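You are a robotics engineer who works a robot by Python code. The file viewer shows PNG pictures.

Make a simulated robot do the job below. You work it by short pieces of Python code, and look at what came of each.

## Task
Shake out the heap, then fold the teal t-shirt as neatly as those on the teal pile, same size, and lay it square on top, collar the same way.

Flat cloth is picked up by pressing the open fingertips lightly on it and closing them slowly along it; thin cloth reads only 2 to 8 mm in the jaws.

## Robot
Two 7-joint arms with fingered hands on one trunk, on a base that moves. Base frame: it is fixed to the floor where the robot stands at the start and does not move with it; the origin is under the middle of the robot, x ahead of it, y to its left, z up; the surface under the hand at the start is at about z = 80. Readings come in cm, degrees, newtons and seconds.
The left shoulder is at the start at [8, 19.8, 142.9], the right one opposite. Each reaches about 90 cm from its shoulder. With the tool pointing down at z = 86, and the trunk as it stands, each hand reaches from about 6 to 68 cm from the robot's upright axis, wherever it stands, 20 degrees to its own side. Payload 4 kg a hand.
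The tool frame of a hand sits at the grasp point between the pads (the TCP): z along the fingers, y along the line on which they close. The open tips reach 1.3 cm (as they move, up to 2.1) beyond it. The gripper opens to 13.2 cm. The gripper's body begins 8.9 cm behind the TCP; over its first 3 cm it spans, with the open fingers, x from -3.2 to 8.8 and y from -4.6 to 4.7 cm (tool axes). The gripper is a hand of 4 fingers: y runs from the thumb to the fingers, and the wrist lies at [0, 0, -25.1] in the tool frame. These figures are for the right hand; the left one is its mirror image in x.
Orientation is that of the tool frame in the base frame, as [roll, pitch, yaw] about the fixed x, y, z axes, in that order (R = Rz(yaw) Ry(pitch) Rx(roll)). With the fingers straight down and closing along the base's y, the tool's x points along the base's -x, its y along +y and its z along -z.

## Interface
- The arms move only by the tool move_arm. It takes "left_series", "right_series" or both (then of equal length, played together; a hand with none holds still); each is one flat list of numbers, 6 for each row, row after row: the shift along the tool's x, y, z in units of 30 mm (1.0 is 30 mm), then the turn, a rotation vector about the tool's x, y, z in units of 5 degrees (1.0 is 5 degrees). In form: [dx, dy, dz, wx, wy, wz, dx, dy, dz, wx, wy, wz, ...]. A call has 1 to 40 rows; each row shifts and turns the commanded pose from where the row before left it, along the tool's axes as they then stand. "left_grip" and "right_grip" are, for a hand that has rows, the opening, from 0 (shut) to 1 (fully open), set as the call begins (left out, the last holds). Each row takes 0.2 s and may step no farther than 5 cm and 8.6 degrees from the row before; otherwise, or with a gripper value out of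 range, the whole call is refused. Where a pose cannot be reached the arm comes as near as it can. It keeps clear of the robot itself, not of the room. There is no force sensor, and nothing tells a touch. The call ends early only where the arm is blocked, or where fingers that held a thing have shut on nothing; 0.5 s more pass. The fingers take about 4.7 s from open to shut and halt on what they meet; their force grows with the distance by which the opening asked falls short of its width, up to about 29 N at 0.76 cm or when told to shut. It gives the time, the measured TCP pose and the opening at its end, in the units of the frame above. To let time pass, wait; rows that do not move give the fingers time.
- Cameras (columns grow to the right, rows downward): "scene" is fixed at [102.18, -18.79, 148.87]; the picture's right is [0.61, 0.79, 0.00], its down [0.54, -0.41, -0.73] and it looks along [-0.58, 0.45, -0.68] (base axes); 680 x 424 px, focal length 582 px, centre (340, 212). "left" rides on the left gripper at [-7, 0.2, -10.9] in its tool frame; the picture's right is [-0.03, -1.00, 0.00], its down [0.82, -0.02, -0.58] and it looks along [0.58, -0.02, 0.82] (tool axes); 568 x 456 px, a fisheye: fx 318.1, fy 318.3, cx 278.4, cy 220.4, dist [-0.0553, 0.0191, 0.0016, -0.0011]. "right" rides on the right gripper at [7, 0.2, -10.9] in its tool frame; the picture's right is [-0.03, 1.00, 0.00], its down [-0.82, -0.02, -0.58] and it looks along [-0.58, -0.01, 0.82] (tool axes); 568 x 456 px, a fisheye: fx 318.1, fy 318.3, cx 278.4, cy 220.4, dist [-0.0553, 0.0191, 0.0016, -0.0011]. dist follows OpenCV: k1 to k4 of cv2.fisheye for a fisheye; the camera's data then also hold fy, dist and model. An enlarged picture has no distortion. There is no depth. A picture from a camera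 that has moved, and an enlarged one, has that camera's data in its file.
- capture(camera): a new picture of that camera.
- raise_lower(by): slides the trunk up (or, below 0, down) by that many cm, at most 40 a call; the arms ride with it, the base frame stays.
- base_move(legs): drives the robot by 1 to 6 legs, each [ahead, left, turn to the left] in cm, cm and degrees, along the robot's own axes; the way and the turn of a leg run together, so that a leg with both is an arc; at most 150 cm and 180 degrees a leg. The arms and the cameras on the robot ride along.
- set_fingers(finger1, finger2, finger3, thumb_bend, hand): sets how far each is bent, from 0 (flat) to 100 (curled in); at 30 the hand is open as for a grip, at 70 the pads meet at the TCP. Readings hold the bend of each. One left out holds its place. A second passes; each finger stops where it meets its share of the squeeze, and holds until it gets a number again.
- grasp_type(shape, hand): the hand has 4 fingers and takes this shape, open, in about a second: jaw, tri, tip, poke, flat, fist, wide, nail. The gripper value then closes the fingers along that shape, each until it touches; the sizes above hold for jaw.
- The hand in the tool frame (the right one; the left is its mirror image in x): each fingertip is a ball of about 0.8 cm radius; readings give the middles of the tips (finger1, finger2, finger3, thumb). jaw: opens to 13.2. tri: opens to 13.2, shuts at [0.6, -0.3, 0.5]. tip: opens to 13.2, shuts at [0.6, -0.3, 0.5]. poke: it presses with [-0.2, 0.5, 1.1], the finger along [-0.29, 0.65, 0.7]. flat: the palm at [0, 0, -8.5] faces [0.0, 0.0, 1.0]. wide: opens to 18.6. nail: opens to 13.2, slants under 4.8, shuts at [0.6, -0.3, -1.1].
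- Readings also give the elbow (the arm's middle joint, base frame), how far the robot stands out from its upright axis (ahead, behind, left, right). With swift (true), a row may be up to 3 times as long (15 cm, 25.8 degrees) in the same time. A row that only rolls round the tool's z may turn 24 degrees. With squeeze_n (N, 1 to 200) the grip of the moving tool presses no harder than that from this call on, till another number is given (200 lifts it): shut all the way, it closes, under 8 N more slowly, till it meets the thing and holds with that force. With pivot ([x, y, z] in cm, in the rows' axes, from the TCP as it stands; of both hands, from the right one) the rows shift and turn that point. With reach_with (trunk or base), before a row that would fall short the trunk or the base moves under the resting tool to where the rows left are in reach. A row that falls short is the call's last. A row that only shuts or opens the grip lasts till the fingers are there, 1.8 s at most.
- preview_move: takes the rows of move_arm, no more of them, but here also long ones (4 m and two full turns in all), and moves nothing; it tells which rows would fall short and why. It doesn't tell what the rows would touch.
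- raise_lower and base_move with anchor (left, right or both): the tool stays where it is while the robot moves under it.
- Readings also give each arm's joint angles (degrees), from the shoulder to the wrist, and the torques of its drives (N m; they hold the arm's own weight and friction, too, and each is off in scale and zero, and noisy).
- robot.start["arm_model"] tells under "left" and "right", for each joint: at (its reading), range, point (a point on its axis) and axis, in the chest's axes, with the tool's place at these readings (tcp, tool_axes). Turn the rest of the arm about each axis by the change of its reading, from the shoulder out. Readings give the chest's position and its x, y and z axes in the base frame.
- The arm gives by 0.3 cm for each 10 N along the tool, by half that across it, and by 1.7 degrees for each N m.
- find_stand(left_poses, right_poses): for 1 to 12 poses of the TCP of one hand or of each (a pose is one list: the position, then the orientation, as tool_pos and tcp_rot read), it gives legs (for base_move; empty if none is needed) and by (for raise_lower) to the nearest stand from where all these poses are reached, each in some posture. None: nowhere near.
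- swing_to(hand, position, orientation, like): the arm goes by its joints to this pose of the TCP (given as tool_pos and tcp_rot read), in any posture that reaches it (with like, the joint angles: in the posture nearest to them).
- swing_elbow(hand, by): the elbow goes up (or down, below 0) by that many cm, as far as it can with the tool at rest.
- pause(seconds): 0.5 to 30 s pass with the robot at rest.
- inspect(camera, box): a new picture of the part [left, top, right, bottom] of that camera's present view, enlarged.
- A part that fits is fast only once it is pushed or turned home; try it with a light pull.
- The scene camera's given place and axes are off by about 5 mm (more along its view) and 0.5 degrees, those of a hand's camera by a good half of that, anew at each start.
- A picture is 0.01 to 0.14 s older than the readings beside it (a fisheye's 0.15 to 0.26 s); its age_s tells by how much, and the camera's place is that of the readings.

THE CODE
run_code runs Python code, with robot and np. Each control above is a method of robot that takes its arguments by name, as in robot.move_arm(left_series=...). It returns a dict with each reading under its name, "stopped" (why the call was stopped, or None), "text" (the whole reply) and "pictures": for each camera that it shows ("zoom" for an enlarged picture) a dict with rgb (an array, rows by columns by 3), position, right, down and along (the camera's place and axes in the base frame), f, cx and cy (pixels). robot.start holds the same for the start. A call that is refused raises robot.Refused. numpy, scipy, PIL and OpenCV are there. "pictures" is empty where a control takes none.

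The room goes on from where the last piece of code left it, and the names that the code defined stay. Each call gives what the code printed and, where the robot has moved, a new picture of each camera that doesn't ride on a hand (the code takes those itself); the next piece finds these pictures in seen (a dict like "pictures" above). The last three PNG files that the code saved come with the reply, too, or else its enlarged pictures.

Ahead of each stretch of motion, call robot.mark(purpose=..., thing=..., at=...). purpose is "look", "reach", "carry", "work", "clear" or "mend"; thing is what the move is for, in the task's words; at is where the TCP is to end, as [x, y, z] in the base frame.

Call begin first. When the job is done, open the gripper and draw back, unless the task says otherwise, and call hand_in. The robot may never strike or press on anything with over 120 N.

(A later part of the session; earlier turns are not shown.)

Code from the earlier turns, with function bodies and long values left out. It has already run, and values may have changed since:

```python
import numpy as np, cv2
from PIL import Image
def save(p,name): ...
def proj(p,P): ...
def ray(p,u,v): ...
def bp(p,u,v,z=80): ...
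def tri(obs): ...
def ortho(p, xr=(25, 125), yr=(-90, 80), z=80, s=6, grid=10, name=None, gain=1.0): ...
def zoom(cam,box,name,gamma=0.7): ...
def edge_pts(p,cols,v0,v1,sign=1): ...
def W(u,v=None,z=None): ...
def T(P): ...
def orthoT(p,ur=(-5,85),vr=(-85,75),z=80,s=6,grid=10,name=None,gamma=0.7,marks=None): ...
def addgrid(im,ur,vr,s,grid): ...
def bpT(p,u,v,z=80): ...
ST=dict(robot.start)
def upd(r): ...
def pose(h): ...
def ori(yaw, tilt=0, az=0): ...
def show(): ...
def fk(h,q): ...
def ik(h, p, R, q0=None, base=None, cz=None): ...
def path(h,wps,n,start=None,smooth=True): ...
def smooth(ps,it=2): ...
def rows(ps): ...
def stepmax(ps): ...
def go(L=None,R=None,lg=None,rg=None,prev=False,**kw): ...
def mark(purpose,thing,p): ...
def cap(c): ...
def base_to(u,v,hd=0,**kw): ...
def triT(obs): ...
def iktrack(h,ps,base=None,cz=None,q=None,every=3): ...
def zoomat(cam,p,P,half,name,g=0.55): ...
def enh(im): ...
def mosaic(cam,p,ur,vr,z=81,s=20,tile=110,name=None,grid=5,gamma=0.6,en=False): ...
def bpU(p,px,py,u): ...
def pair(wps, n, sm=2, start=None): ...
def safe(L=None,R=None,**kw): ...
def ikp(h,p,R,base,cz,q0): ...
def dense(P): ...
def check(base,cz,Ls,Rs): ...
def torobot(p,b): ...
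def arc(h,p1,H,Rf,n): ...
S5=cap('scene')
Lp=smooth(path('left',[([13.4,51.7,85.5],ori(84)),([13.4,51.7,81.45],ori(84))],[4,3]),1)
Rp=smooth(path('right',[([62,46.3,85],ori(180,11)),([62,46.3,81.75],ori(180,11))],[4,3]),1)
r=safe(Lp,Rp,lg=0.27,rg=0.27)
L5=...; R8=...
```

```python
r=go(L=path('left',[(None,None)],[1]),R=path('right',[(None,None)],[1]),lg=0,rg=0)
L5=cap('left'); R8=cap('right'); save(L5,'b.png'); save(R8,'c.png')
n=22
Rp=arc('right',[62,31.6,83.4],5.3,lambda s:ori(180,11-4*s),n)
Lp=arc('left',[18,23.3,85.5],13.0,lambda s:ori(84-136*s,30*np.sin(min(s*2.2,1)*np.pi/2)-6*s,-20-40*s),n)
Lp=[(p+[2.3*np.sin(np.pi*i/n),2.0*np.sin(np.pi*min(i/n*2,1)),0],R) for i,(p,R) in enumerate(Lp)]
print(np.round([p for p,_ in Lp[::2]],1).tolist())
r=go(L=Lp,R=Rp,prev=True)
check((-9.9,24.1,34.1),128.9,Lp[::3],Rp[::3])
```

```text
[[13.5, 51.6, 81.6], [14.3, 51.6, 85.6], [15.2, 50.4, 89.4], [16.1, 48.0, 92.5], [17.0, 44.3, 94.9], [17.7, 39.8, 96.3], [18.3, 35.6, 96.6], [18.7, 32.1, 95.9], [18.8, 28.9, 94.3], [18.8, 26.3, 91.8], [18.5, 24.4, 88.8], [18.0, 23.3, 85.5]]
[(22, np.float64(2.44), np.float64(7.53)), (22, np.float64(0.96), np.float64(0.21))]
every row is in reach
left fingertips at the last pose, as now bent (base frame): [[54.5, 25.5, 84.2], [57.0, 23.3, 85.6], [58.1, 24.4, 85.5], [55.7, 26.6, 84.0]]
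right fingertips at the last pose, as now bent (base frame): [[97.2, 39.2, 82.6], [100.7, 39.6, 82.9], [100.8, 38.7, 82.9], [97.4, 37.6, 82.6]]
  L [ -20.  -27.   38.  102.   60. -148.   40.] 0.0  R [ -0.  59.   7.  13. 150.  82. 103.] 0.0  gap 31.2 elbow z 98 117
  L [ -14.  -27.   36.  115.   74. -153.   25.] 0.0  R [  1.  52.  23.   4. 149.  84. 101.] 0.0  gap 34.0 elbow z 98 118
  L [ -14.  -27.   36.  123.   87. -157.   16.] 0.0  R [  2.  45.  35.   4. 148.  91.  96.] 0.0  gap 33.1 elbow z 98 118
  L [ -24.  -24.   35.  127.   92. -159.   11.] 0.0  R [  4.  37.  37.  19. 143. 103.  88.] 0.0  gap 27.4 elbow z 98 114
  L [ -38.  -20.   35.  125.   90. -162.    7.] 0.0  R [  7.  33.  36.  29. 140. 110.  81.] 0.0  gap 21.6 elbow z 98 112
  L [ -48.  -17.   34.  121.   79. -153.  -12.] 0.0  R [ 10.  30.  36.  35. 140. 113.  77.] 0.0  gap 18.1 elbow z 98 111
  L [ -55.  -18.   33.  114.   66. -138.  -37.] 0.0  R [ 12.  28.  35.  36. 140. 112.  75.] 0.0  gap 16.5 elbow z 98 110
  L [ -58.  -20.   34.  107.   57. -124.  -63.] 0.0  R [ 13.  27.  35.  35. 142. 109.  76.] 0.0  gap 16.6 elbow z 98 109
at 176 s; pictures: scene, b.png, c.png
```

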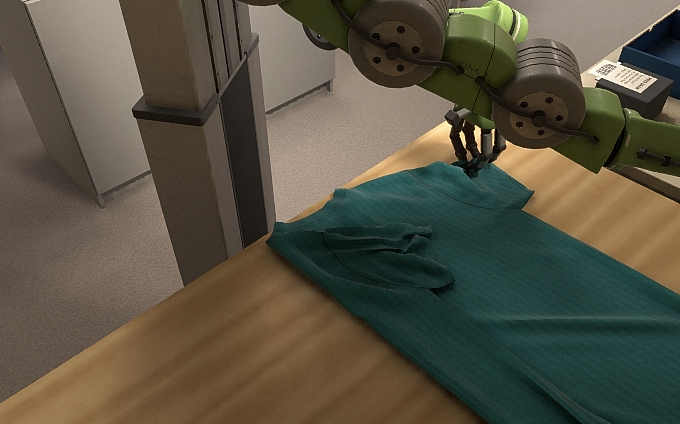

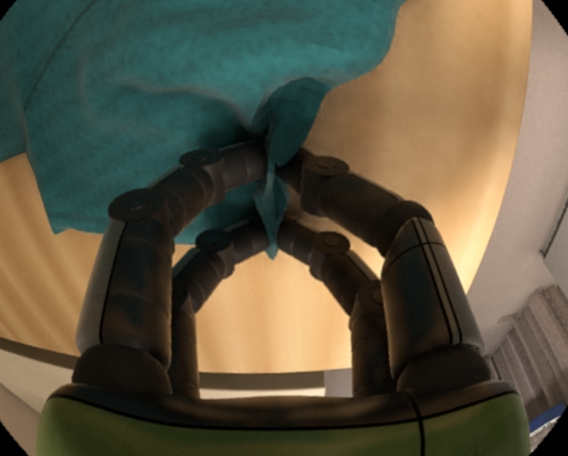

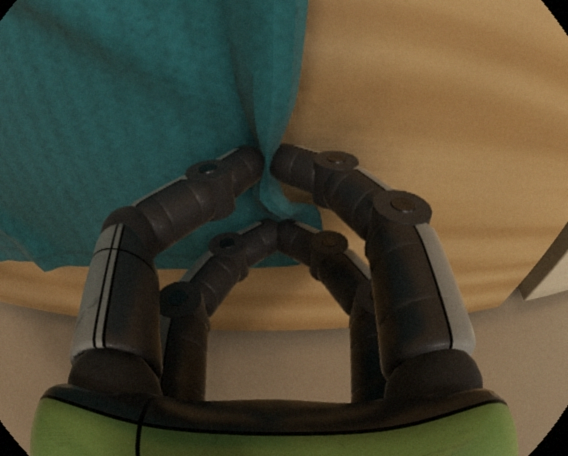

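```python
Lp=arc('left',[18,23.3,85.5],12.5,lambda s:ori(84-136*s,32*np.sin(min(s*2.0,1)*np.pi/2),-20-50*s),n)
Lp=[(p+[2.3*np.sin(np.pi*i/n),2.0*np.sin(np.pi*min(i/n*2,1)),0],R) for i,(p,R) in enumerate(Lp)]
check((-9.9,24.1,34.1),128.9,Lp[13::3],Rp[13::3])
mark('work','fold the left side of the teal t-shirt',[18,23.3,85.5])
r=safe(Lp,Rp); show(); print(ST['left_joint torques'],ST['right_joint torques'])
if r:
    L5=cap('left'); R8=cap('right'); S5=cap('scene'); save(L5,'b.png'); save(R8,'c.png')
    m=mosaic('scene',S5,(-5,66),(-5,65),z=81,s=12,name='a.png',gamma=0.5,tile=130,grid=5)
```

```text
L [ -36.  -25.   38.  122.   81. -143.  -14.] 0.0  R [  8.  32.  32.  36. 139. 114.  78.] 0.0  gap 21.0 elbow z 98 111
  L [ -45.  -22.   34.  119.   74. -135.  -32.] 0.0  R [ 10.  29.  35.  36. 139. 113.  76.] 0.0  gap 18.8 elbow z 98 110
  L [ -50.  -22.   34.  111.   66. -124.  -56.] 0.0  R [ 12.  27.  35.  36. 141. 112.  75.] 0.0  gap 18.3 elbow z 98 109
  L [ -52.  -23.   34.  103.   62. -113.  -81.] 0.0  R [ 13.  27.  35.  34. 143. 108.  76.] 0.0  gap 19.7 elbow z 98 109
left [18.  23.4 85.3] x [ 0.57 -0.65  0.5 ] z [ 0.18 -0.49 -0.85] open 0.0 q [-52.1, -25.3, 37.5, 101.5, 61.4, -113.2, -80.5] elb [-15.  45.  98.]
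right [61.9 31.6 83.3] x [-0.99 -0.   -0.13] z [ 0.13 -0.01 -0.99] open 0.0 q [12.9, 30.8, 20.1, 49.3, 139.2, 114.5, 72.8] elb [ 30.  21. 107.]
base [-9.9 24.1] 34.1 chest z 128.63 t 181.7
[0.48, 7.46, 6.86, 8.79, 0.28, 0.44, 0.02] [-0.04, 17.14, 11.2, 6.55, -0.13, -0.11, -0.05]
at 186 s; pictures: scene, b.png, c.png, a.png
```

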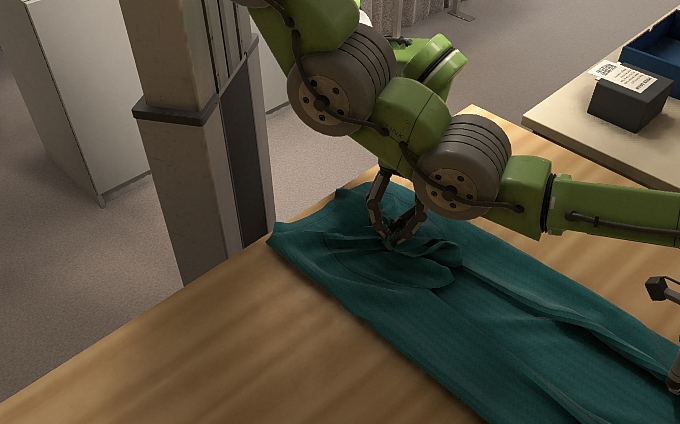

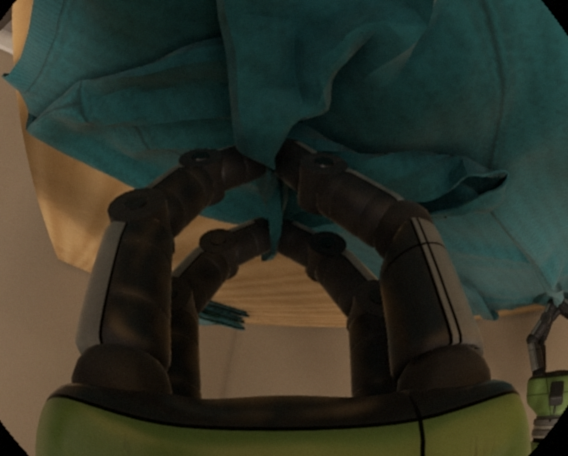

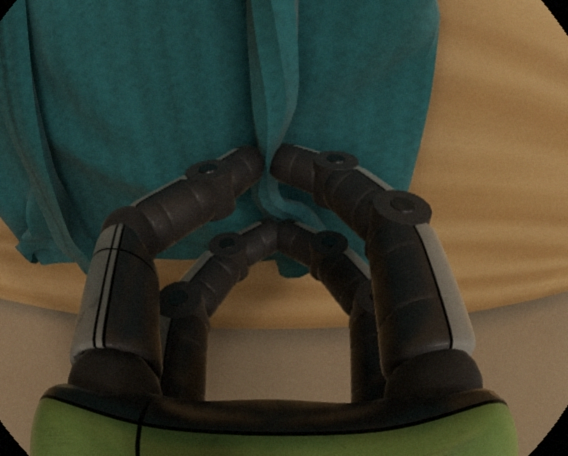

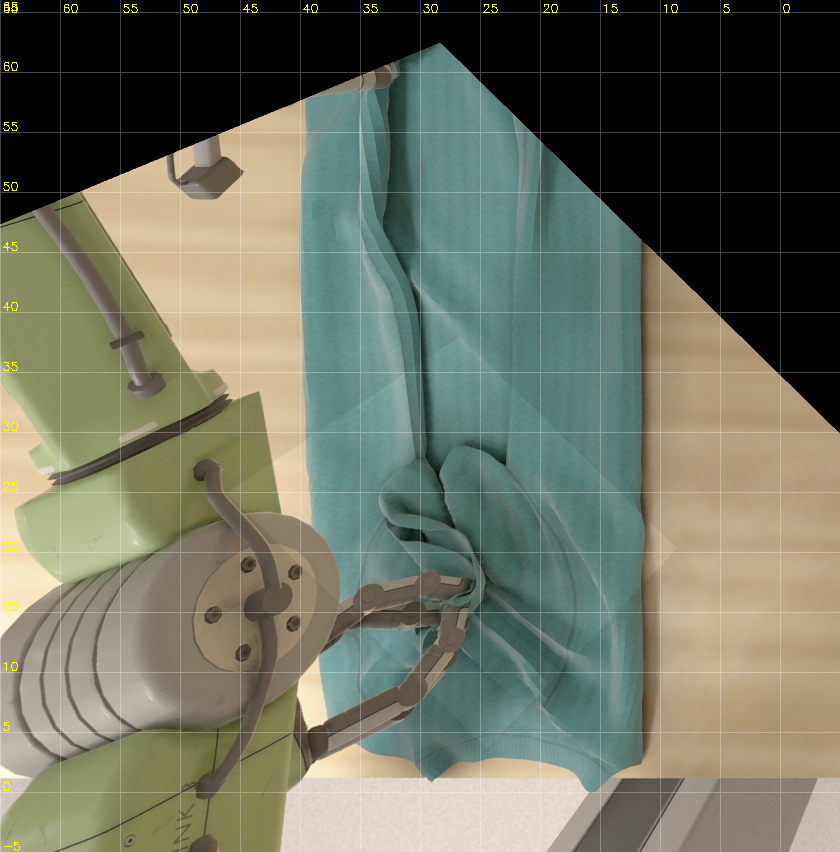

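```python
Za=zoom('right',[230,150,430,320],'c.png',0.5)
Zb=zoom('scene',[340,190,520,320],'a.png',0.5)
Zc=zoom('left',[200,0,520,240],'b.png',0.5)
for n_ in 'abc': Image.fromarray(enh(np.array(Image.open(n_+'.png')))).save(n_+'.png')
for uv in [(440,20),(432,100),(412,190),(365,258),(290,276),(20,258),(50,263)]: print(uv,bpT(R8,*uv,80.6),bpT(R8,*uv,81.3))
```

```text
(440, 20) [54.3 38.4 80.6] [54.2 38.  81.3]
(432, 100) [58.  38.6 80.6] [57.8 38.2 81.3]
(412, 190) [63.1 38.6 80.6] [62.6 38.3 81.3]
(365, 258) [68.4 36.9 80.6] [67.6 36.6 81.3]
(290, 276) [70.  32.2 80.6] [69.1 32.2 81.3]
(20, 258) [68.9  9.2 80.6] [68.1 10.4 81.3]
(50, 263) [69.3 13.1 80.6] [68.4 14.1 81.3]
at 186 s; pictures: a.png, b.png, c.png
```

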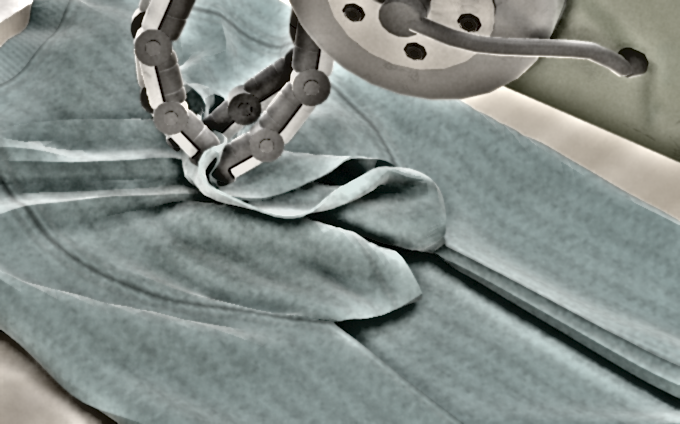

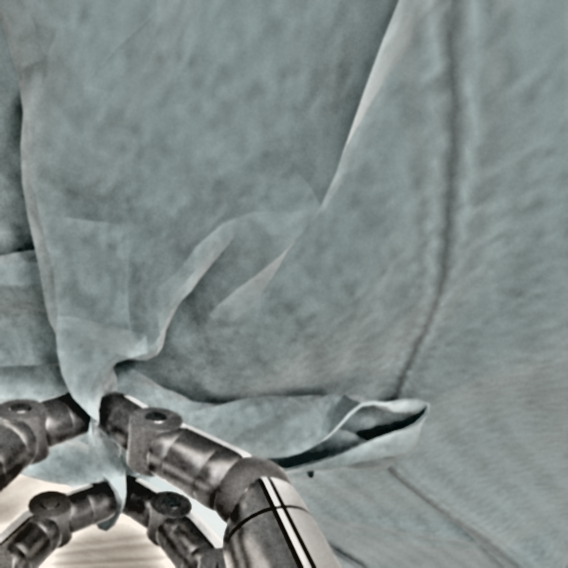

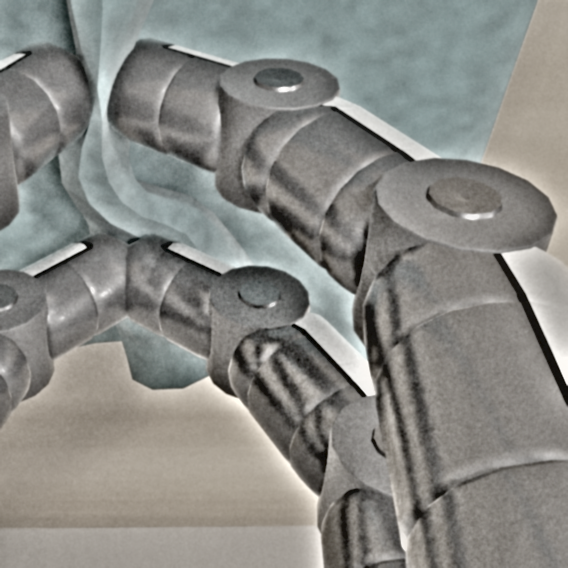

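```python
Lp=path('left',[([15.5,20.6,85.0],ori(-55,28,-70))],[6])
Rp=path('right',[([62.3,30.0,83.6],ori(168,20,75))],[6])
r=safe(Lp,Rp); show()
if r:
    L5=cap('left'); R8=cap('right'); S5=cap('scene'); save(L5,'b.png'); save(R8,'c.png')
    m=mosaic('scene',S5,(-5,66),(-5,65),z=81,s=12,name='a.png',gamma=0.5,tile=130,grid=5)
```

```text
left [15.5 20.6 85. ] x [ 0.53 -0.71  0.46] z [ 0.16 -0.45 -0.88] open 0.0 q [-60.9, -26.3, 38.0, 102.5, 55.9, -112.9, -76.8] elb [-15.  45.  98.]
right [62.3 30.  83.6] x [-0.98  0.21 -0.01] z [ 0.09  0.34 -0.94] open 0.0 q [23.7, 27.9, 18.8, 54.6, 161.5, 112.7, 77.6] elb [ 30.  16. 105.]
base [-9.9 24.1] 34.1 chest z 128.64 t 187.1
at 189 s; pictures: scene, b.png, c.png, a.png
```

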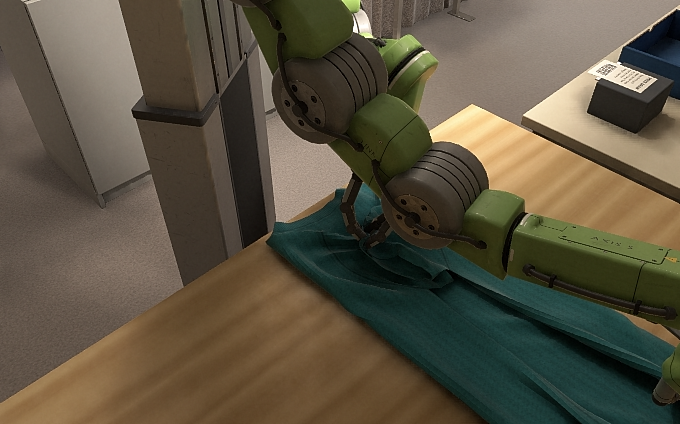

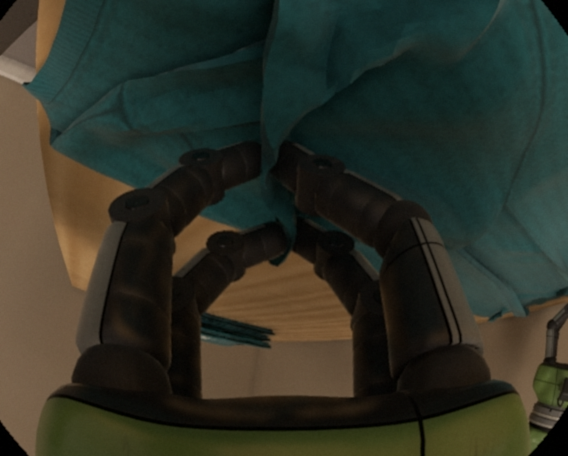

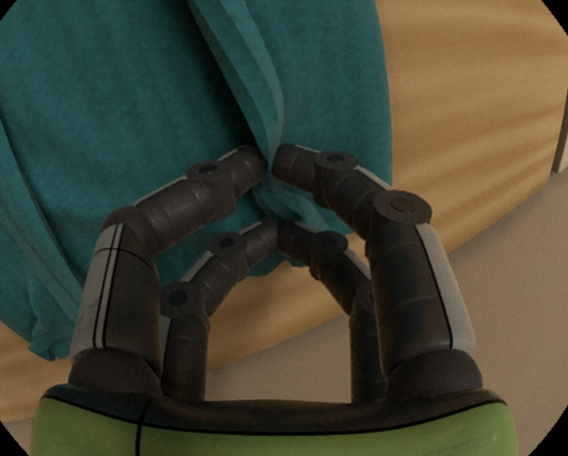

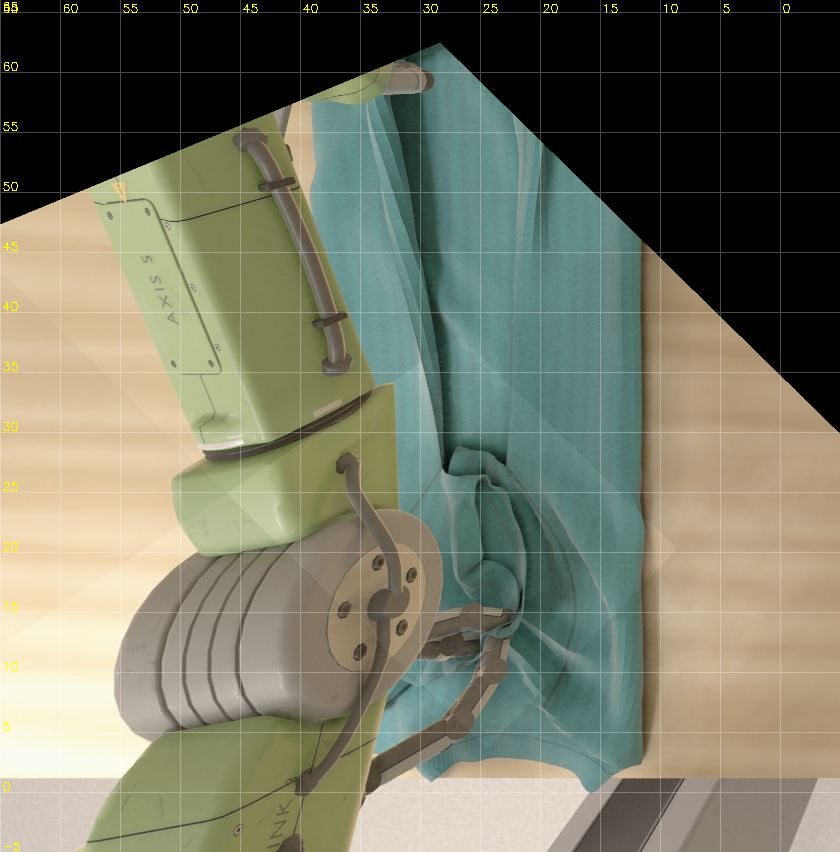

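```python
mark('clear','left flap of the teal t-shirt',[54,25,96])
pl,Rl=pose('left'); pr,Rr=pose('right')
Rp=smooth(path('right',[(pr+[0,-1.0,0.5],Rr),(pr+[0,-2.5,4.5],Rr),([53,24.5,96],ori(180,12))],[3,2,6]),1)
Lp=smooth(path('left',[(pl+[0,0,0.2],Rl),(pl+[-0.5,1.5,4.5],Rl),([18,40,93],ori(-20,22,-40))],[3,2,6]),1)
r=safe(Lp,Rp,lg=0.45,rg=0.6); show()
if r:
    L5=cap('left'); R8=cap('right'); S5=cap('scene'); save(L5,'c.png')
    a=mosaic('right',R8,(45,80),(4,44),z=80.8,s=20,name='b.png',gamma=0.5,tile=130,grid=5,en=True)
    m=mosaic('scene',S5,(-5,66),(-5,65),z=81,s=12,name='a.png',gamma=0.5,tile=130,grid=5)
```

```text
left [18.1 40.  93.1] x [ 0.89 -0.3   0.35] z [ 0.29 -0.24 -0.93] open 5.94 q [-31.4, -37.0, 55.7, 108.5, 70.8, -141.7, -50.1] elb [-16.  45. 101.]
right [53.  24.6 96. ] x [-0.98 -0.   -0.21] z [ 0.21 -0.   -0.98] open 7.83 q [16.5, -2.1, 56.7, 71.9, 111.4, 153.1, 40.8] elb [ 22.  17. 105.]
base [-9.9 24.1] 34.1 chest z 129.02 t 191.6
at 192 s; pictures: scene, c.png, b.png, a.png
```

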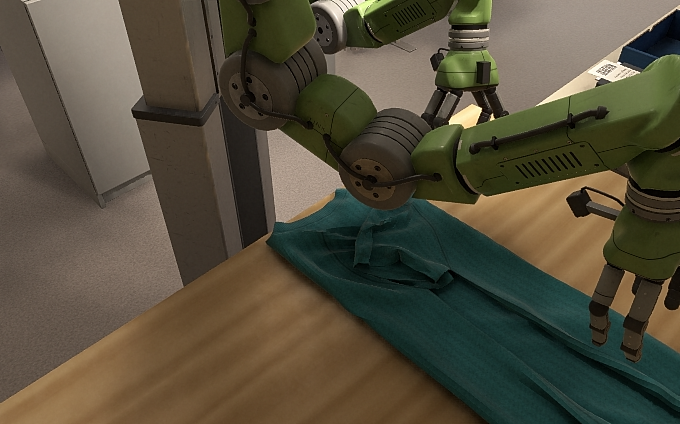

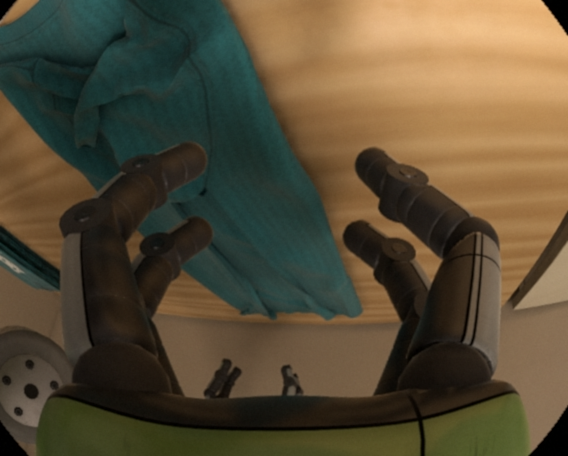

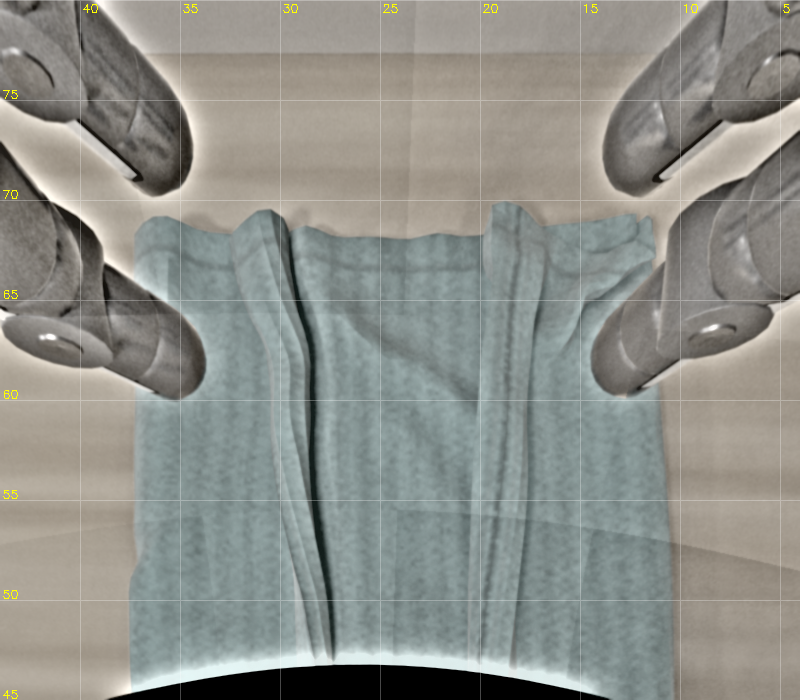

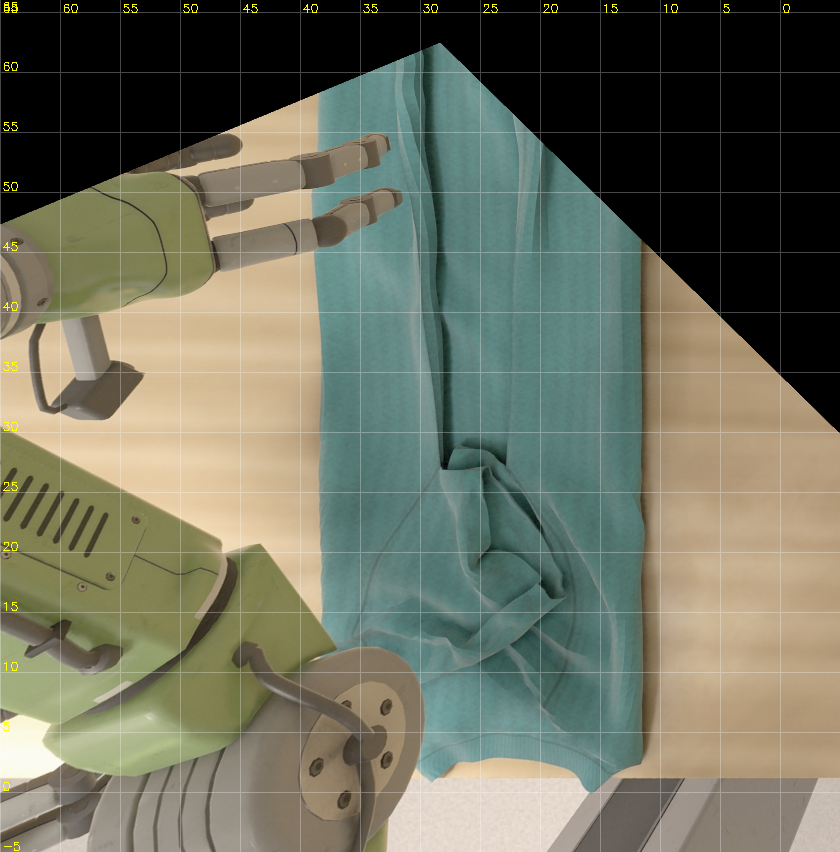

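```python
for cz in (129,125,122):
    print(cz,ikp('left',[66.9,34.1,81.6],ori(270),(-3,24.3,0),cz,[0,40,20,40,35,-110,-130])[:2],ikp('right',[66.9,14.5,81.6],ori(270),(-3,24.3,0),cz,[0,40,20,40,145,110,-20])[:2])
mark('reach','hem of the teal t-shirt',[66.9,14.5,81.6])
r=base_to(-3.2,24.3,0); show()
S5=cap('scene')
m=mosaic('scene',S5,(-5,66),(-5,65),z=81,s=12,name='a.png',gamma=0.5,tile=130,grid=5)
```

```text
129 (array([  -9.,   70.,  -12.,   19.,   26.,  -89., -145.]), 1.57) (array([ -9.,  70., -12.,  19., 154.,  90., -17.]), 1.56)
125 (array([  -9.,   74.,  -12.,   19.,   29.,  -95., -142.]), 0.6) (array([ -9.,  74., -12.,  19., 151.,  95., -20.]), 0.59)
122 (array([  -9.,   74.,   -7.,   17.,   31., -100., -140.]), 0.02) (array([ -9.,  73.,  -7.,  16., 149., 100., -22.]), 0.02)
left [28.9 22.2 93.1] x [ 0.57 -0.74  0.35] z [ 0.11 -0.36 -0.93] open 5.94 q [-31.4, -37.2, 55.7, 108.7, 70.7, -141.7, -50.2] elb [  3.  45. 101.]
right [ 49.5 -10.   96.1] x [-0.82  0.54 -0.21] z [ 0.17 -0.12 -0.98] open 7.83 q [16.5, -2.1, 56.9, 71.8, 111.3, 153.2, 40.7] elb [ 19.   0. 106.]
base [-3.1 24.5] 0.6 chest z 129.02 t 193.8
at 194 s; pictures: scene, a.png
```

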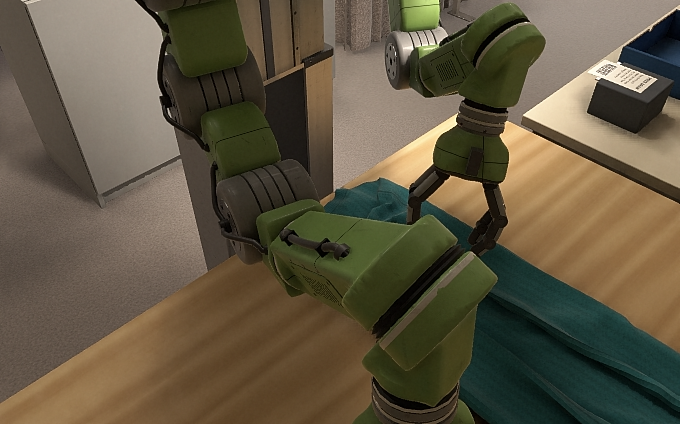

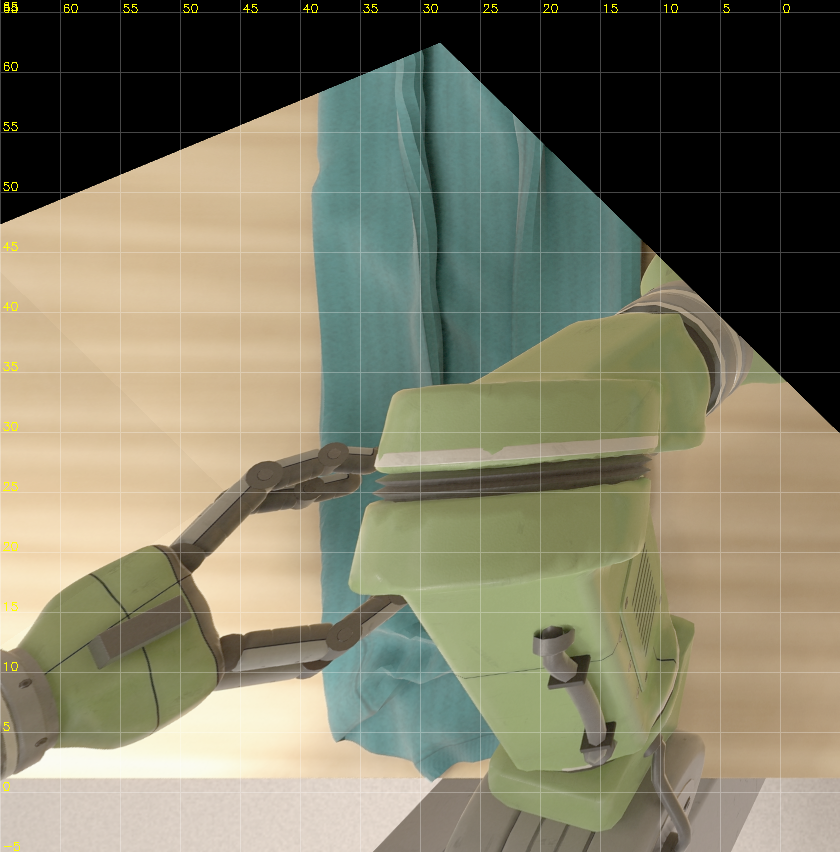

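```python
Zb=zoom('scene',[320,160,440,240],'a.png',0.5)
Lp=smooth(path('left',[([48,33,95],ori(290,15,-30)),([66.6,34.1,94],ori(270,2))],[8,8]),2)
Rp=smooth(path('right',[([58,3,95],ori(210,9,-15)),([66.6,14.5,94],ori(270,2))],[8,8]),2)
r=safe(Lp,Rp,lg=0.42,rg=0.42); show()
if r:
    L5=cap('left'); R8=cap('right'); S5=cap('scene')
    a=mosaic('left',L5,(55,78),(15,45),z=81,s=24,name='b.png',gamma=0.5,tile=130,grid=5,en=True)
    a=mosaic('right',R8,(55,78),(4,34),z=81,s=24,name='c.png',gamma=0.5,tile=130,grid=5,en=True)
```

```text
left [66.7 34.  93.8] x [-0.   -1.    0.01] z [ 0.03 -0.01 -1.  ] open 5.57 q [-9.8, 58.5, 5.9, 38.0, 43.7, -124.8, -127.1] elb [ 35.  39. 116.]
right [66.7 14.5 93.9] x [ 0. -1. -0.] z [ 0.03  0.   -1.  ] open 5.54 q [-8.8, 53.7, 21.8, 23.1, 139.4, 119.0, -31.1] elb [ 35.  10. 118.]
base [-3.1 24.5] 0.6 chest z 129.01 t 198.2
at 198 s; pictures: scene, a.png, b.png, c.png
```

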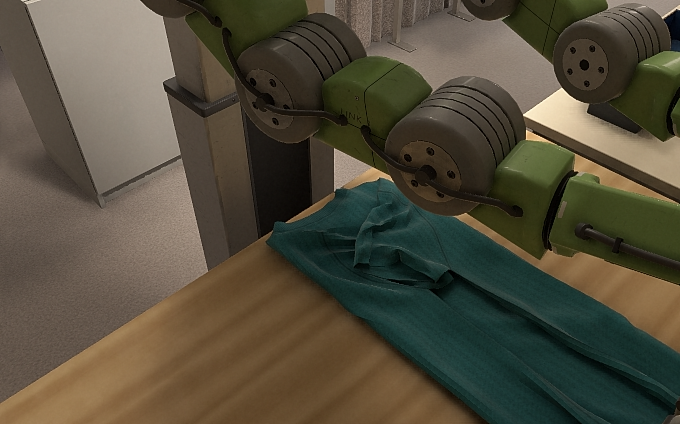

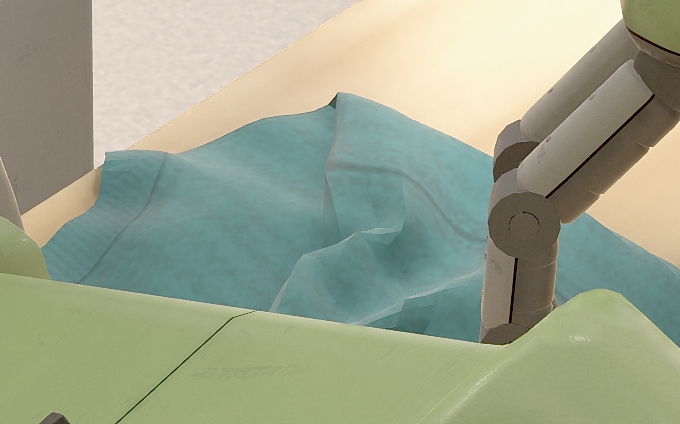

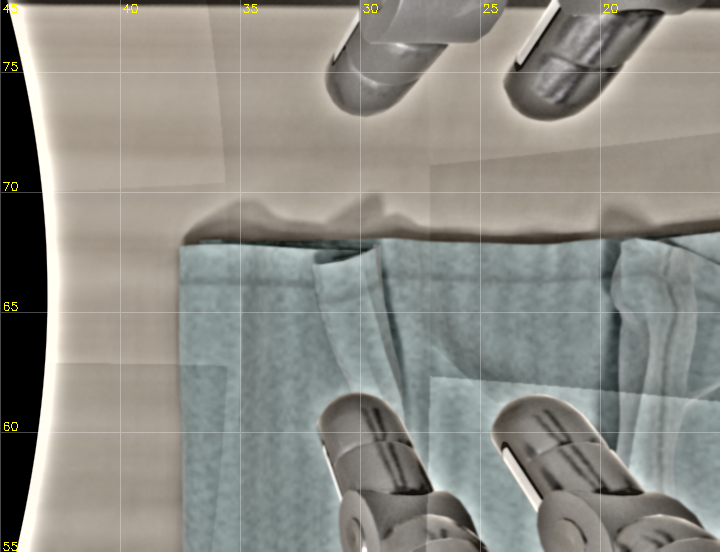

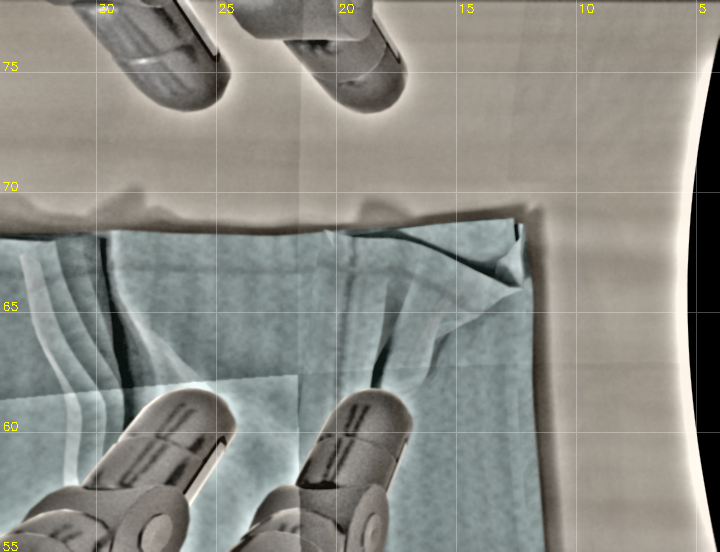

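```python
r=upd(robot.raise_lower(by=-9.5)); show()
Lp=smooth(path('left',[([66.3,34.3,83.3],ori(270,1)),([66.3,34.3,81.6],ori(270,1))],[2,3]),1)
Rp=smooth(path('right',[([67.0,15.0,83.3],ori(273,1)),([67.0,15.0,81.6],ori(273,1))],[2,3]),1)
r=safe(Lp,Rp,lg=0.31,rg=0.31); show(); print(ST['left_tool_pos'],ST['right_tool_pos'],ST['left_fingertips'],ST['right_fingertips'])
if r:
    L5=cap('left'); R8=cap('right'); save(L5,'b.png'); save(R8,'c.png')
```

```text
left [66.7 34.  84.5] x [-0. -1.  0.] z [ 0.03 -0.   -1.  ] open 5.57 q [-9.8, 58.9, 5.2, 38.3, 43.6, -124.8, -127.1] elb [ 35.  39. 107.]
right [66.8 14.6 84.6] x [-0. -1. -0.] z [ 0.03  0.   -1.  ] open 5.54 q [-8.9, 53.9, 21.2, 23.7, 139.4, 119.1, -31.1] elb [ 35.  10. 109.]
base [-3.1 24.5] 0.6 chest z 119.65 t 199.9
left [66.4 34.3 81.8] x [ 0.   -1.   -0.01] z [ 0.02  0.01 -1.  ] open 3.96 q [-9.7, 60.2, 1.7, 35.9, 39.8, -119.2, -130.3] elb [ 35.  39. 107.]
right [67.1 15.  81.8] x [ 0.05 -1.    0.  ] z [ 0.02 -0.   -1.  ] open 4.09 q [-9.2, 59.6, 11.7, 21.6, 143.3, 111.6, -29.8] elb [ 36.  10. 109.]
base [-3.1 24.5] 0.6 chest z 119.66 t 201.4
[103.05, 42.03, 81.79] [106.07, 22.92, 81.8] [[-1.85, 2.69, 0.44], [1.85, 2.71, 0.54], [1.79, -2.8, 0.47], [-1.73, -2.86, 0.52]] [[1.8, 2.67, 0.48], [-1.77, 2.75, 0.42], [-1.79, -2.74, 0.51], [1.74, -2.82, 0.48]]
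at 201 s; pictures: scene, b.png, c.png
```

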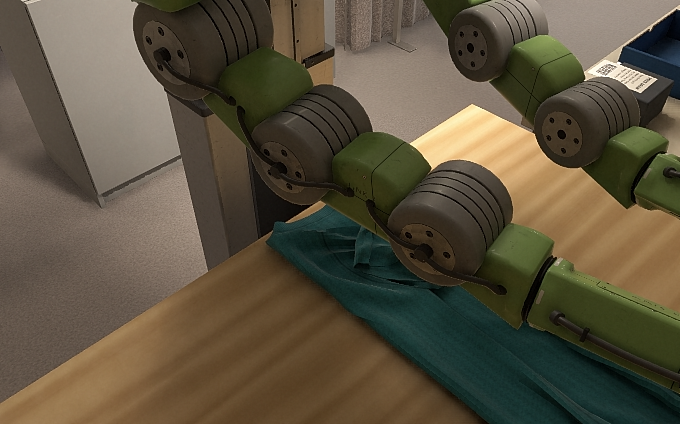

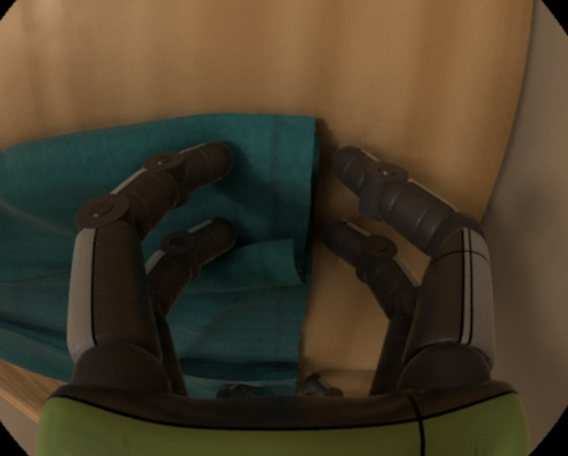

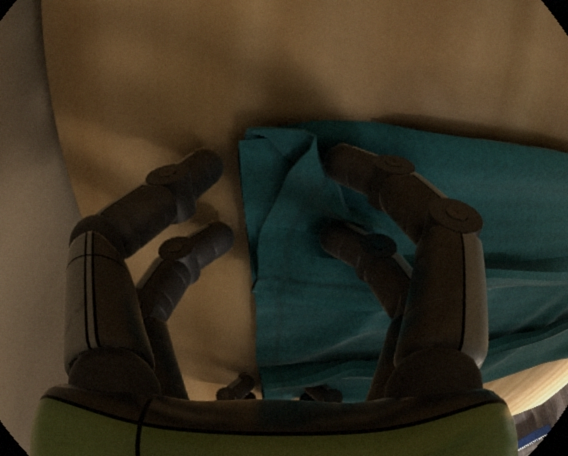

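```python
r=go(L=path('left',[(None,None)],[1]),R=path('right',[(None,None)],[1]),lg=0,rg=0); print(ST['left_opening'],ST['right_opening'])
L5=cap('left'); R8=cap('right'); save(L5,'a.png')
mark('work','fold the teal t-shirt in half',[4.5,14.6,84.5])
Lp=smooth(path('left',[([65.8,34.3,84.5],ori(270,2)),([61,34.3,88],ori(270,8))],[2,3]),1)
Rp=smooth(path('right',[([66.3,14.8,84.5],ori(272,2)),([61.3,14.4,88],ori(270,8))],[2,3]),1)
r=safe(Lp,Rp); show()
if r:
    L5=cap('left'); R8=cap('right'); save(L5,'b.png'); save(R8,'c.png')
```

```text
0.0 0.0
left [60.8 34.3 87.7] x [-0. -1.  0.] z [ 0.13 -0.   -0.99] open 0.0 q [-10.9, 31.6, 30.0, 58.7, 58.7, -147.9, -110.0] elb [ 29.  40. 101.]
right [61.1 14.2 87.6] x [-0. -1. -0.] z [ 0.13  0.   -0.99] open 0.0 q [-9.9, 24.5, 51.0, 38.5, 128.0, 135.4, -40.7] elb [ 29.   9. 104.]
base [-3.1 24.5] 0.6 chest z 119.64 t 207.6
at 208 s; pictures: scene, a.png, b.png, c.png
```

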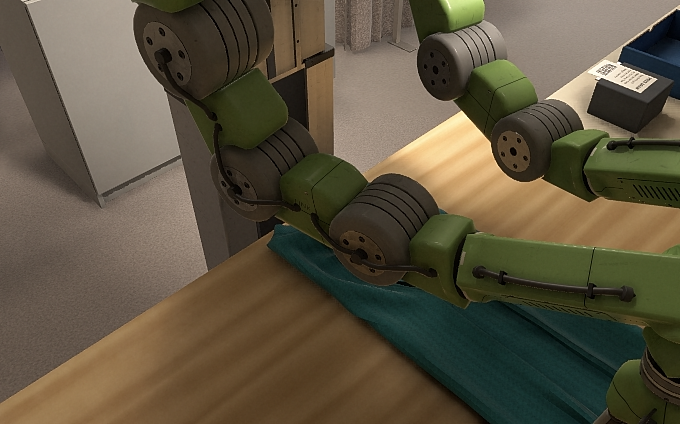

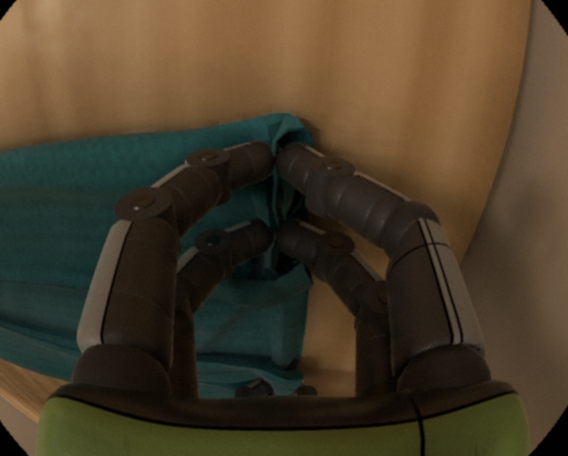

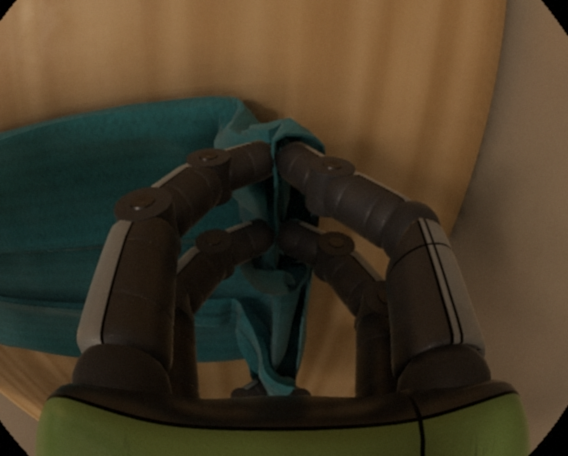

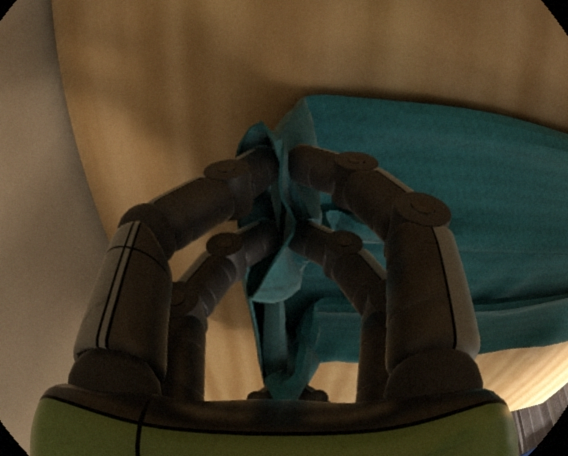

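```python
def pair2(wps,n,vl,vr,sm=1,yaw=270):
    L=path('left',[([u,vl,z],ori(yaw,t)) for u,z,t in wps],n)
    R=path('right',[([u,vr,z],ori(yaw,t)) for u,z,t in wps],n)
    return (smooth(L,sm),smooth(R,sm)) if sm else (L,R)
Lp,Rp=pair2([(50,92,28)],[6],34.3,14.1)
r=safe(Lp,Rp)
if r:
    r=upd(robot.raise_lower(by=13)); show()
    r=base_to(-29,24.2,0); show()
    L5=cap('left'); R8=cap('right'); S5=cap('scene'); save(L5,'b.png'); save(R8,'c.png')
```

```text
left [ 49.9  34.3 105. ] x [ 0. -1.  0.] z [ 0.47  0.   -0.88] open 0.0 q [-16.8, -5.7, 49.7, 96.5, 53.2, -149.6, -107.2] elb [ 17.  41. 106.]
right [ 49.9  14.  105. ] x [ 0. -1.  0.] z [ 0.47  0.   -0.88] open 0.0 q [-15.5, -22.0, 75.2, 78.8, 123.8, 132.3, -36.6] elb [ 14.   7. 110.]
base [-3.1 24.5] 0.6 chest z 132.24 t 212.4
left [ 23.5  33.2 105. ] x [-0.02 -1.   -0.  ] z [ 0.47 -0.01 -0.88] open 0.0 q [-16.8, -5.5, 49.2, 97.0, 52.7, -149.0, -107.7] elb [-10.  40. 106.]
right [ 23.  13. 105.] x [-0.02 -1.    0.  ] z [ 0.47 -0.01 -0.88] open 0.0 q [-15.6, -22.1, 75.1, 79.0, 123.8, 132.1, -36.5] elb [-13.   7. 110.]
base [-29.8  23.9] -0.8 chest z 132.25 t 215.3
at 217 s; pictures: scene, b.png, c.png
```

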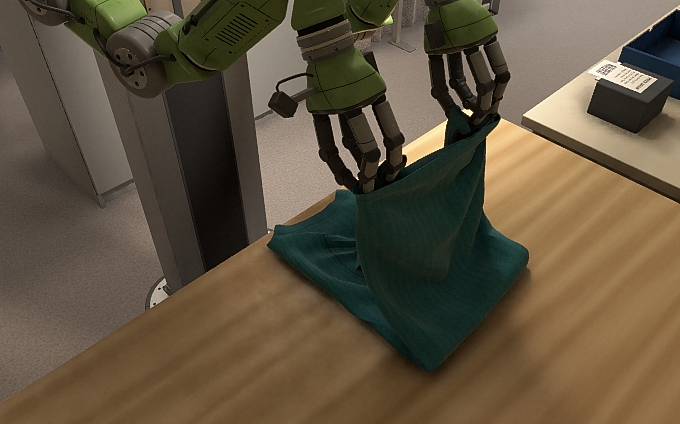

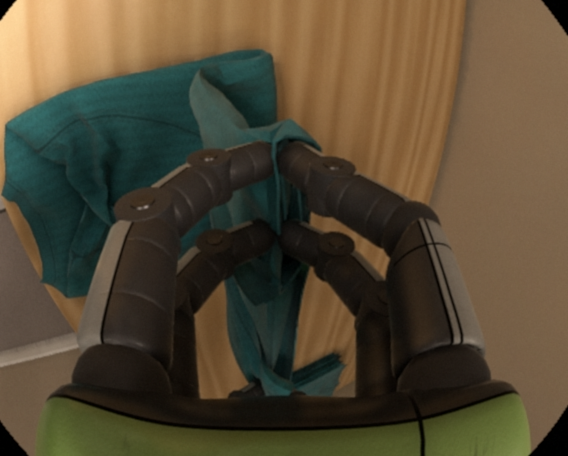

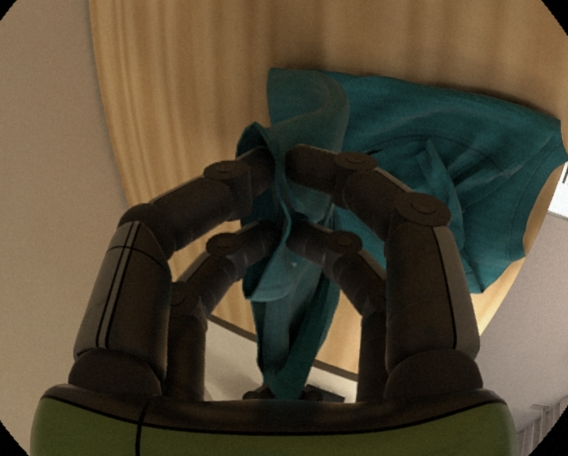

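```python
print(bpT(S5,432,371,80.8),bpT(S5,529,258,80.8),bpT(L5,272,55,81),bpT(R8,268,70,81))
Lp,Rp=pair2([(15.5,101,32),(9.5,94,36),(6.5,86,38)],[4,4,4],34.2,14.0)
r=safe(Lp,Rp); show()
if r:
    L5=cap('left'); R8=cap('right'); S5=cap('scene'); save(L5,'b.png'); save(R8,'c.png')
    m=mosaic('scene',S5,(-5,45),(0,50),z=81,s=16,name='a.png',gamma=0.5,tile=130,grid=5)
```

```text
[36.4 12.4 80.8] [34.3 39.3 80.8] [35.5 36.5 81. ] [37.3 11.  81. ]
left [ 6.7 34.2 85.9] x [ 0. -1. -0.] z [ 0.61  0.   -0.79] open 0.0 q [-36.5, -37.9, 12.1, 128.9, 2.2, -86.6, -116.6] elb [-33.  53. 102.]
right [ 6.6 14.  86. ] x [ 0. -1. -0.] z [ 0.61  0.   -0.79] open 0.0 q [-36.4, -49.7, 32.5, 116.9, 134.2, 81.6, 14.7] elb [-34.  -4. 104.]
base [-29.8  23.9] -0.8 chest z 132.25 t 221.3
at 229 s; pictures: scene, b.png, c.png, a.png
```

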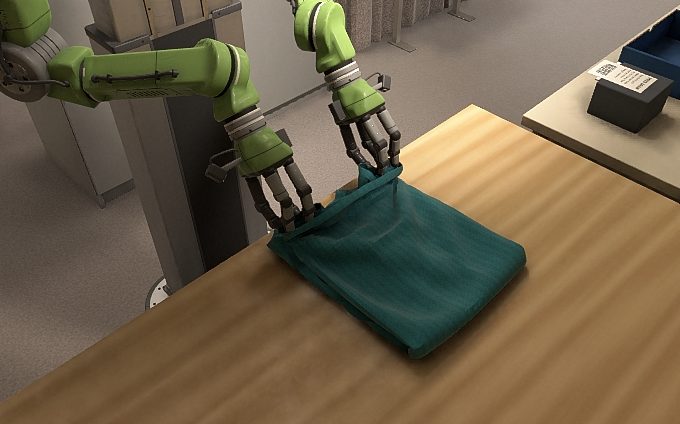

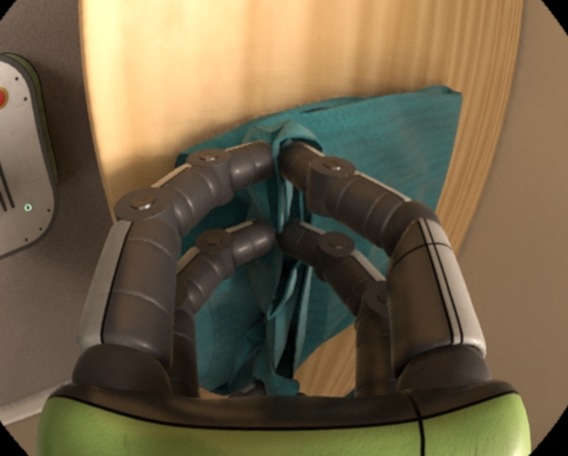

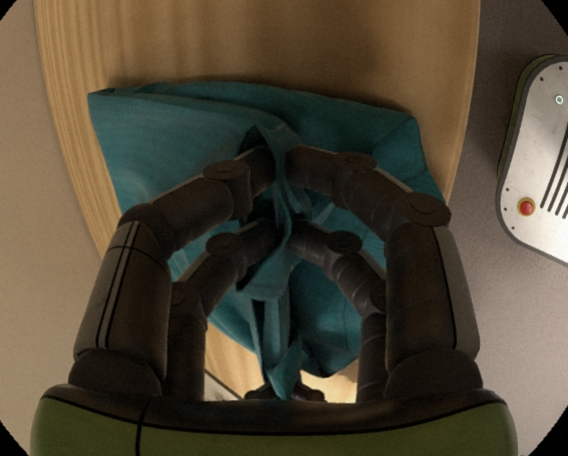

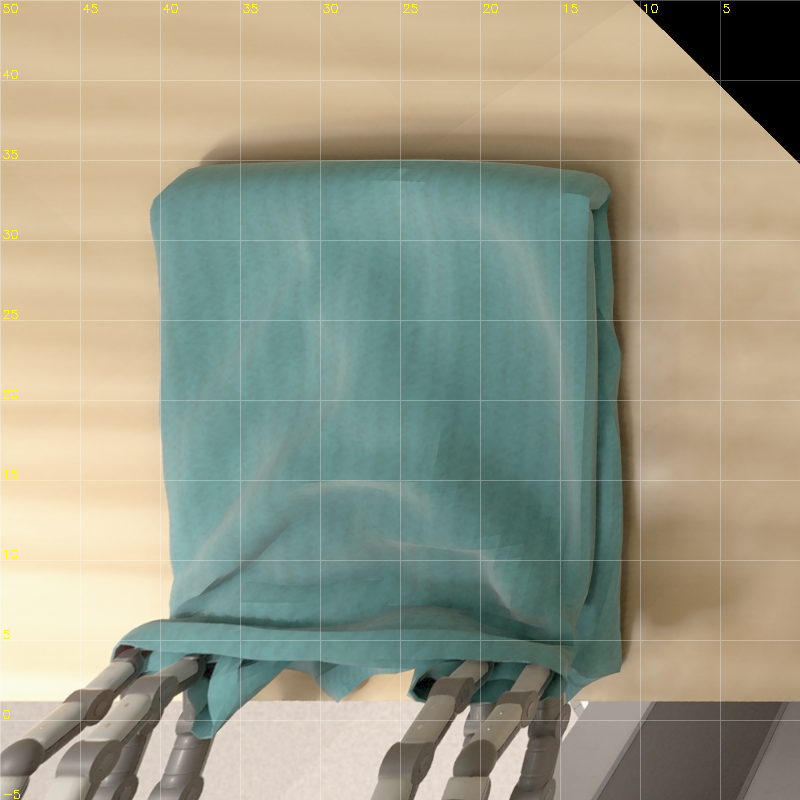

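```python
Lp,Rp=pair2([(5.7,83.7,40)],[4],34.2,14.0,0)
r=safe(Lp,Rp); show()
if r:
    mark('clear','hem of the teal t-shirt',[8,14,96])
    Lp,Rp=pair2([(5.7,83.7,40),(3.3,84.8,38),(1.5,88,30),(6,95,18),(18,98,12)],[3,2,2,3,4],34.2,14.0,1)
    r=go(L=Lp,R=Rp,prev=True)
```

```text
left [ 5.6 34.2 83.8] x [-0.01 -1.    0.  ] z [ 0.64 -0.   -0.77] open 0.0 q [-40.1, -39.4, 9.0, 127.2, -4.6, -79.0, -113.1] elb [-34.  54. 103.]
right [ 5.8 14.  83.7] x [ 0. -1.  0.] z [ 0.65 -0.   -0.76] open 0.0 q [-40.3, -49.6, 28.1, 115.2, 131.5, 75.0, 24.2] elb [-34.  -6. 104.]
base [-29.8  23.9] -0.8 chest z 132.25 t 233.2
[(14, np.float64(3.09), np.float64(4.0)), (14, np.float64(3.09), np.float64(4.0))]
every row is in reach
left fingertips at the last pose, as now bent (base frame): [[54.1, 37.9, 97.3], [54.5, 34.3, 97.4], [55.9, 34.5, 97.7], [55.5, 38.1, 97.5]]
right fingertips at the last pose, as now bent (base frame): [[56.7, 14.2, 97.5], [56.3, 17.8, 97.3], [57.8, 18.0, 97.5], [58.2, 14.5, 97.6]]
at 234 s; pictures: scene
```

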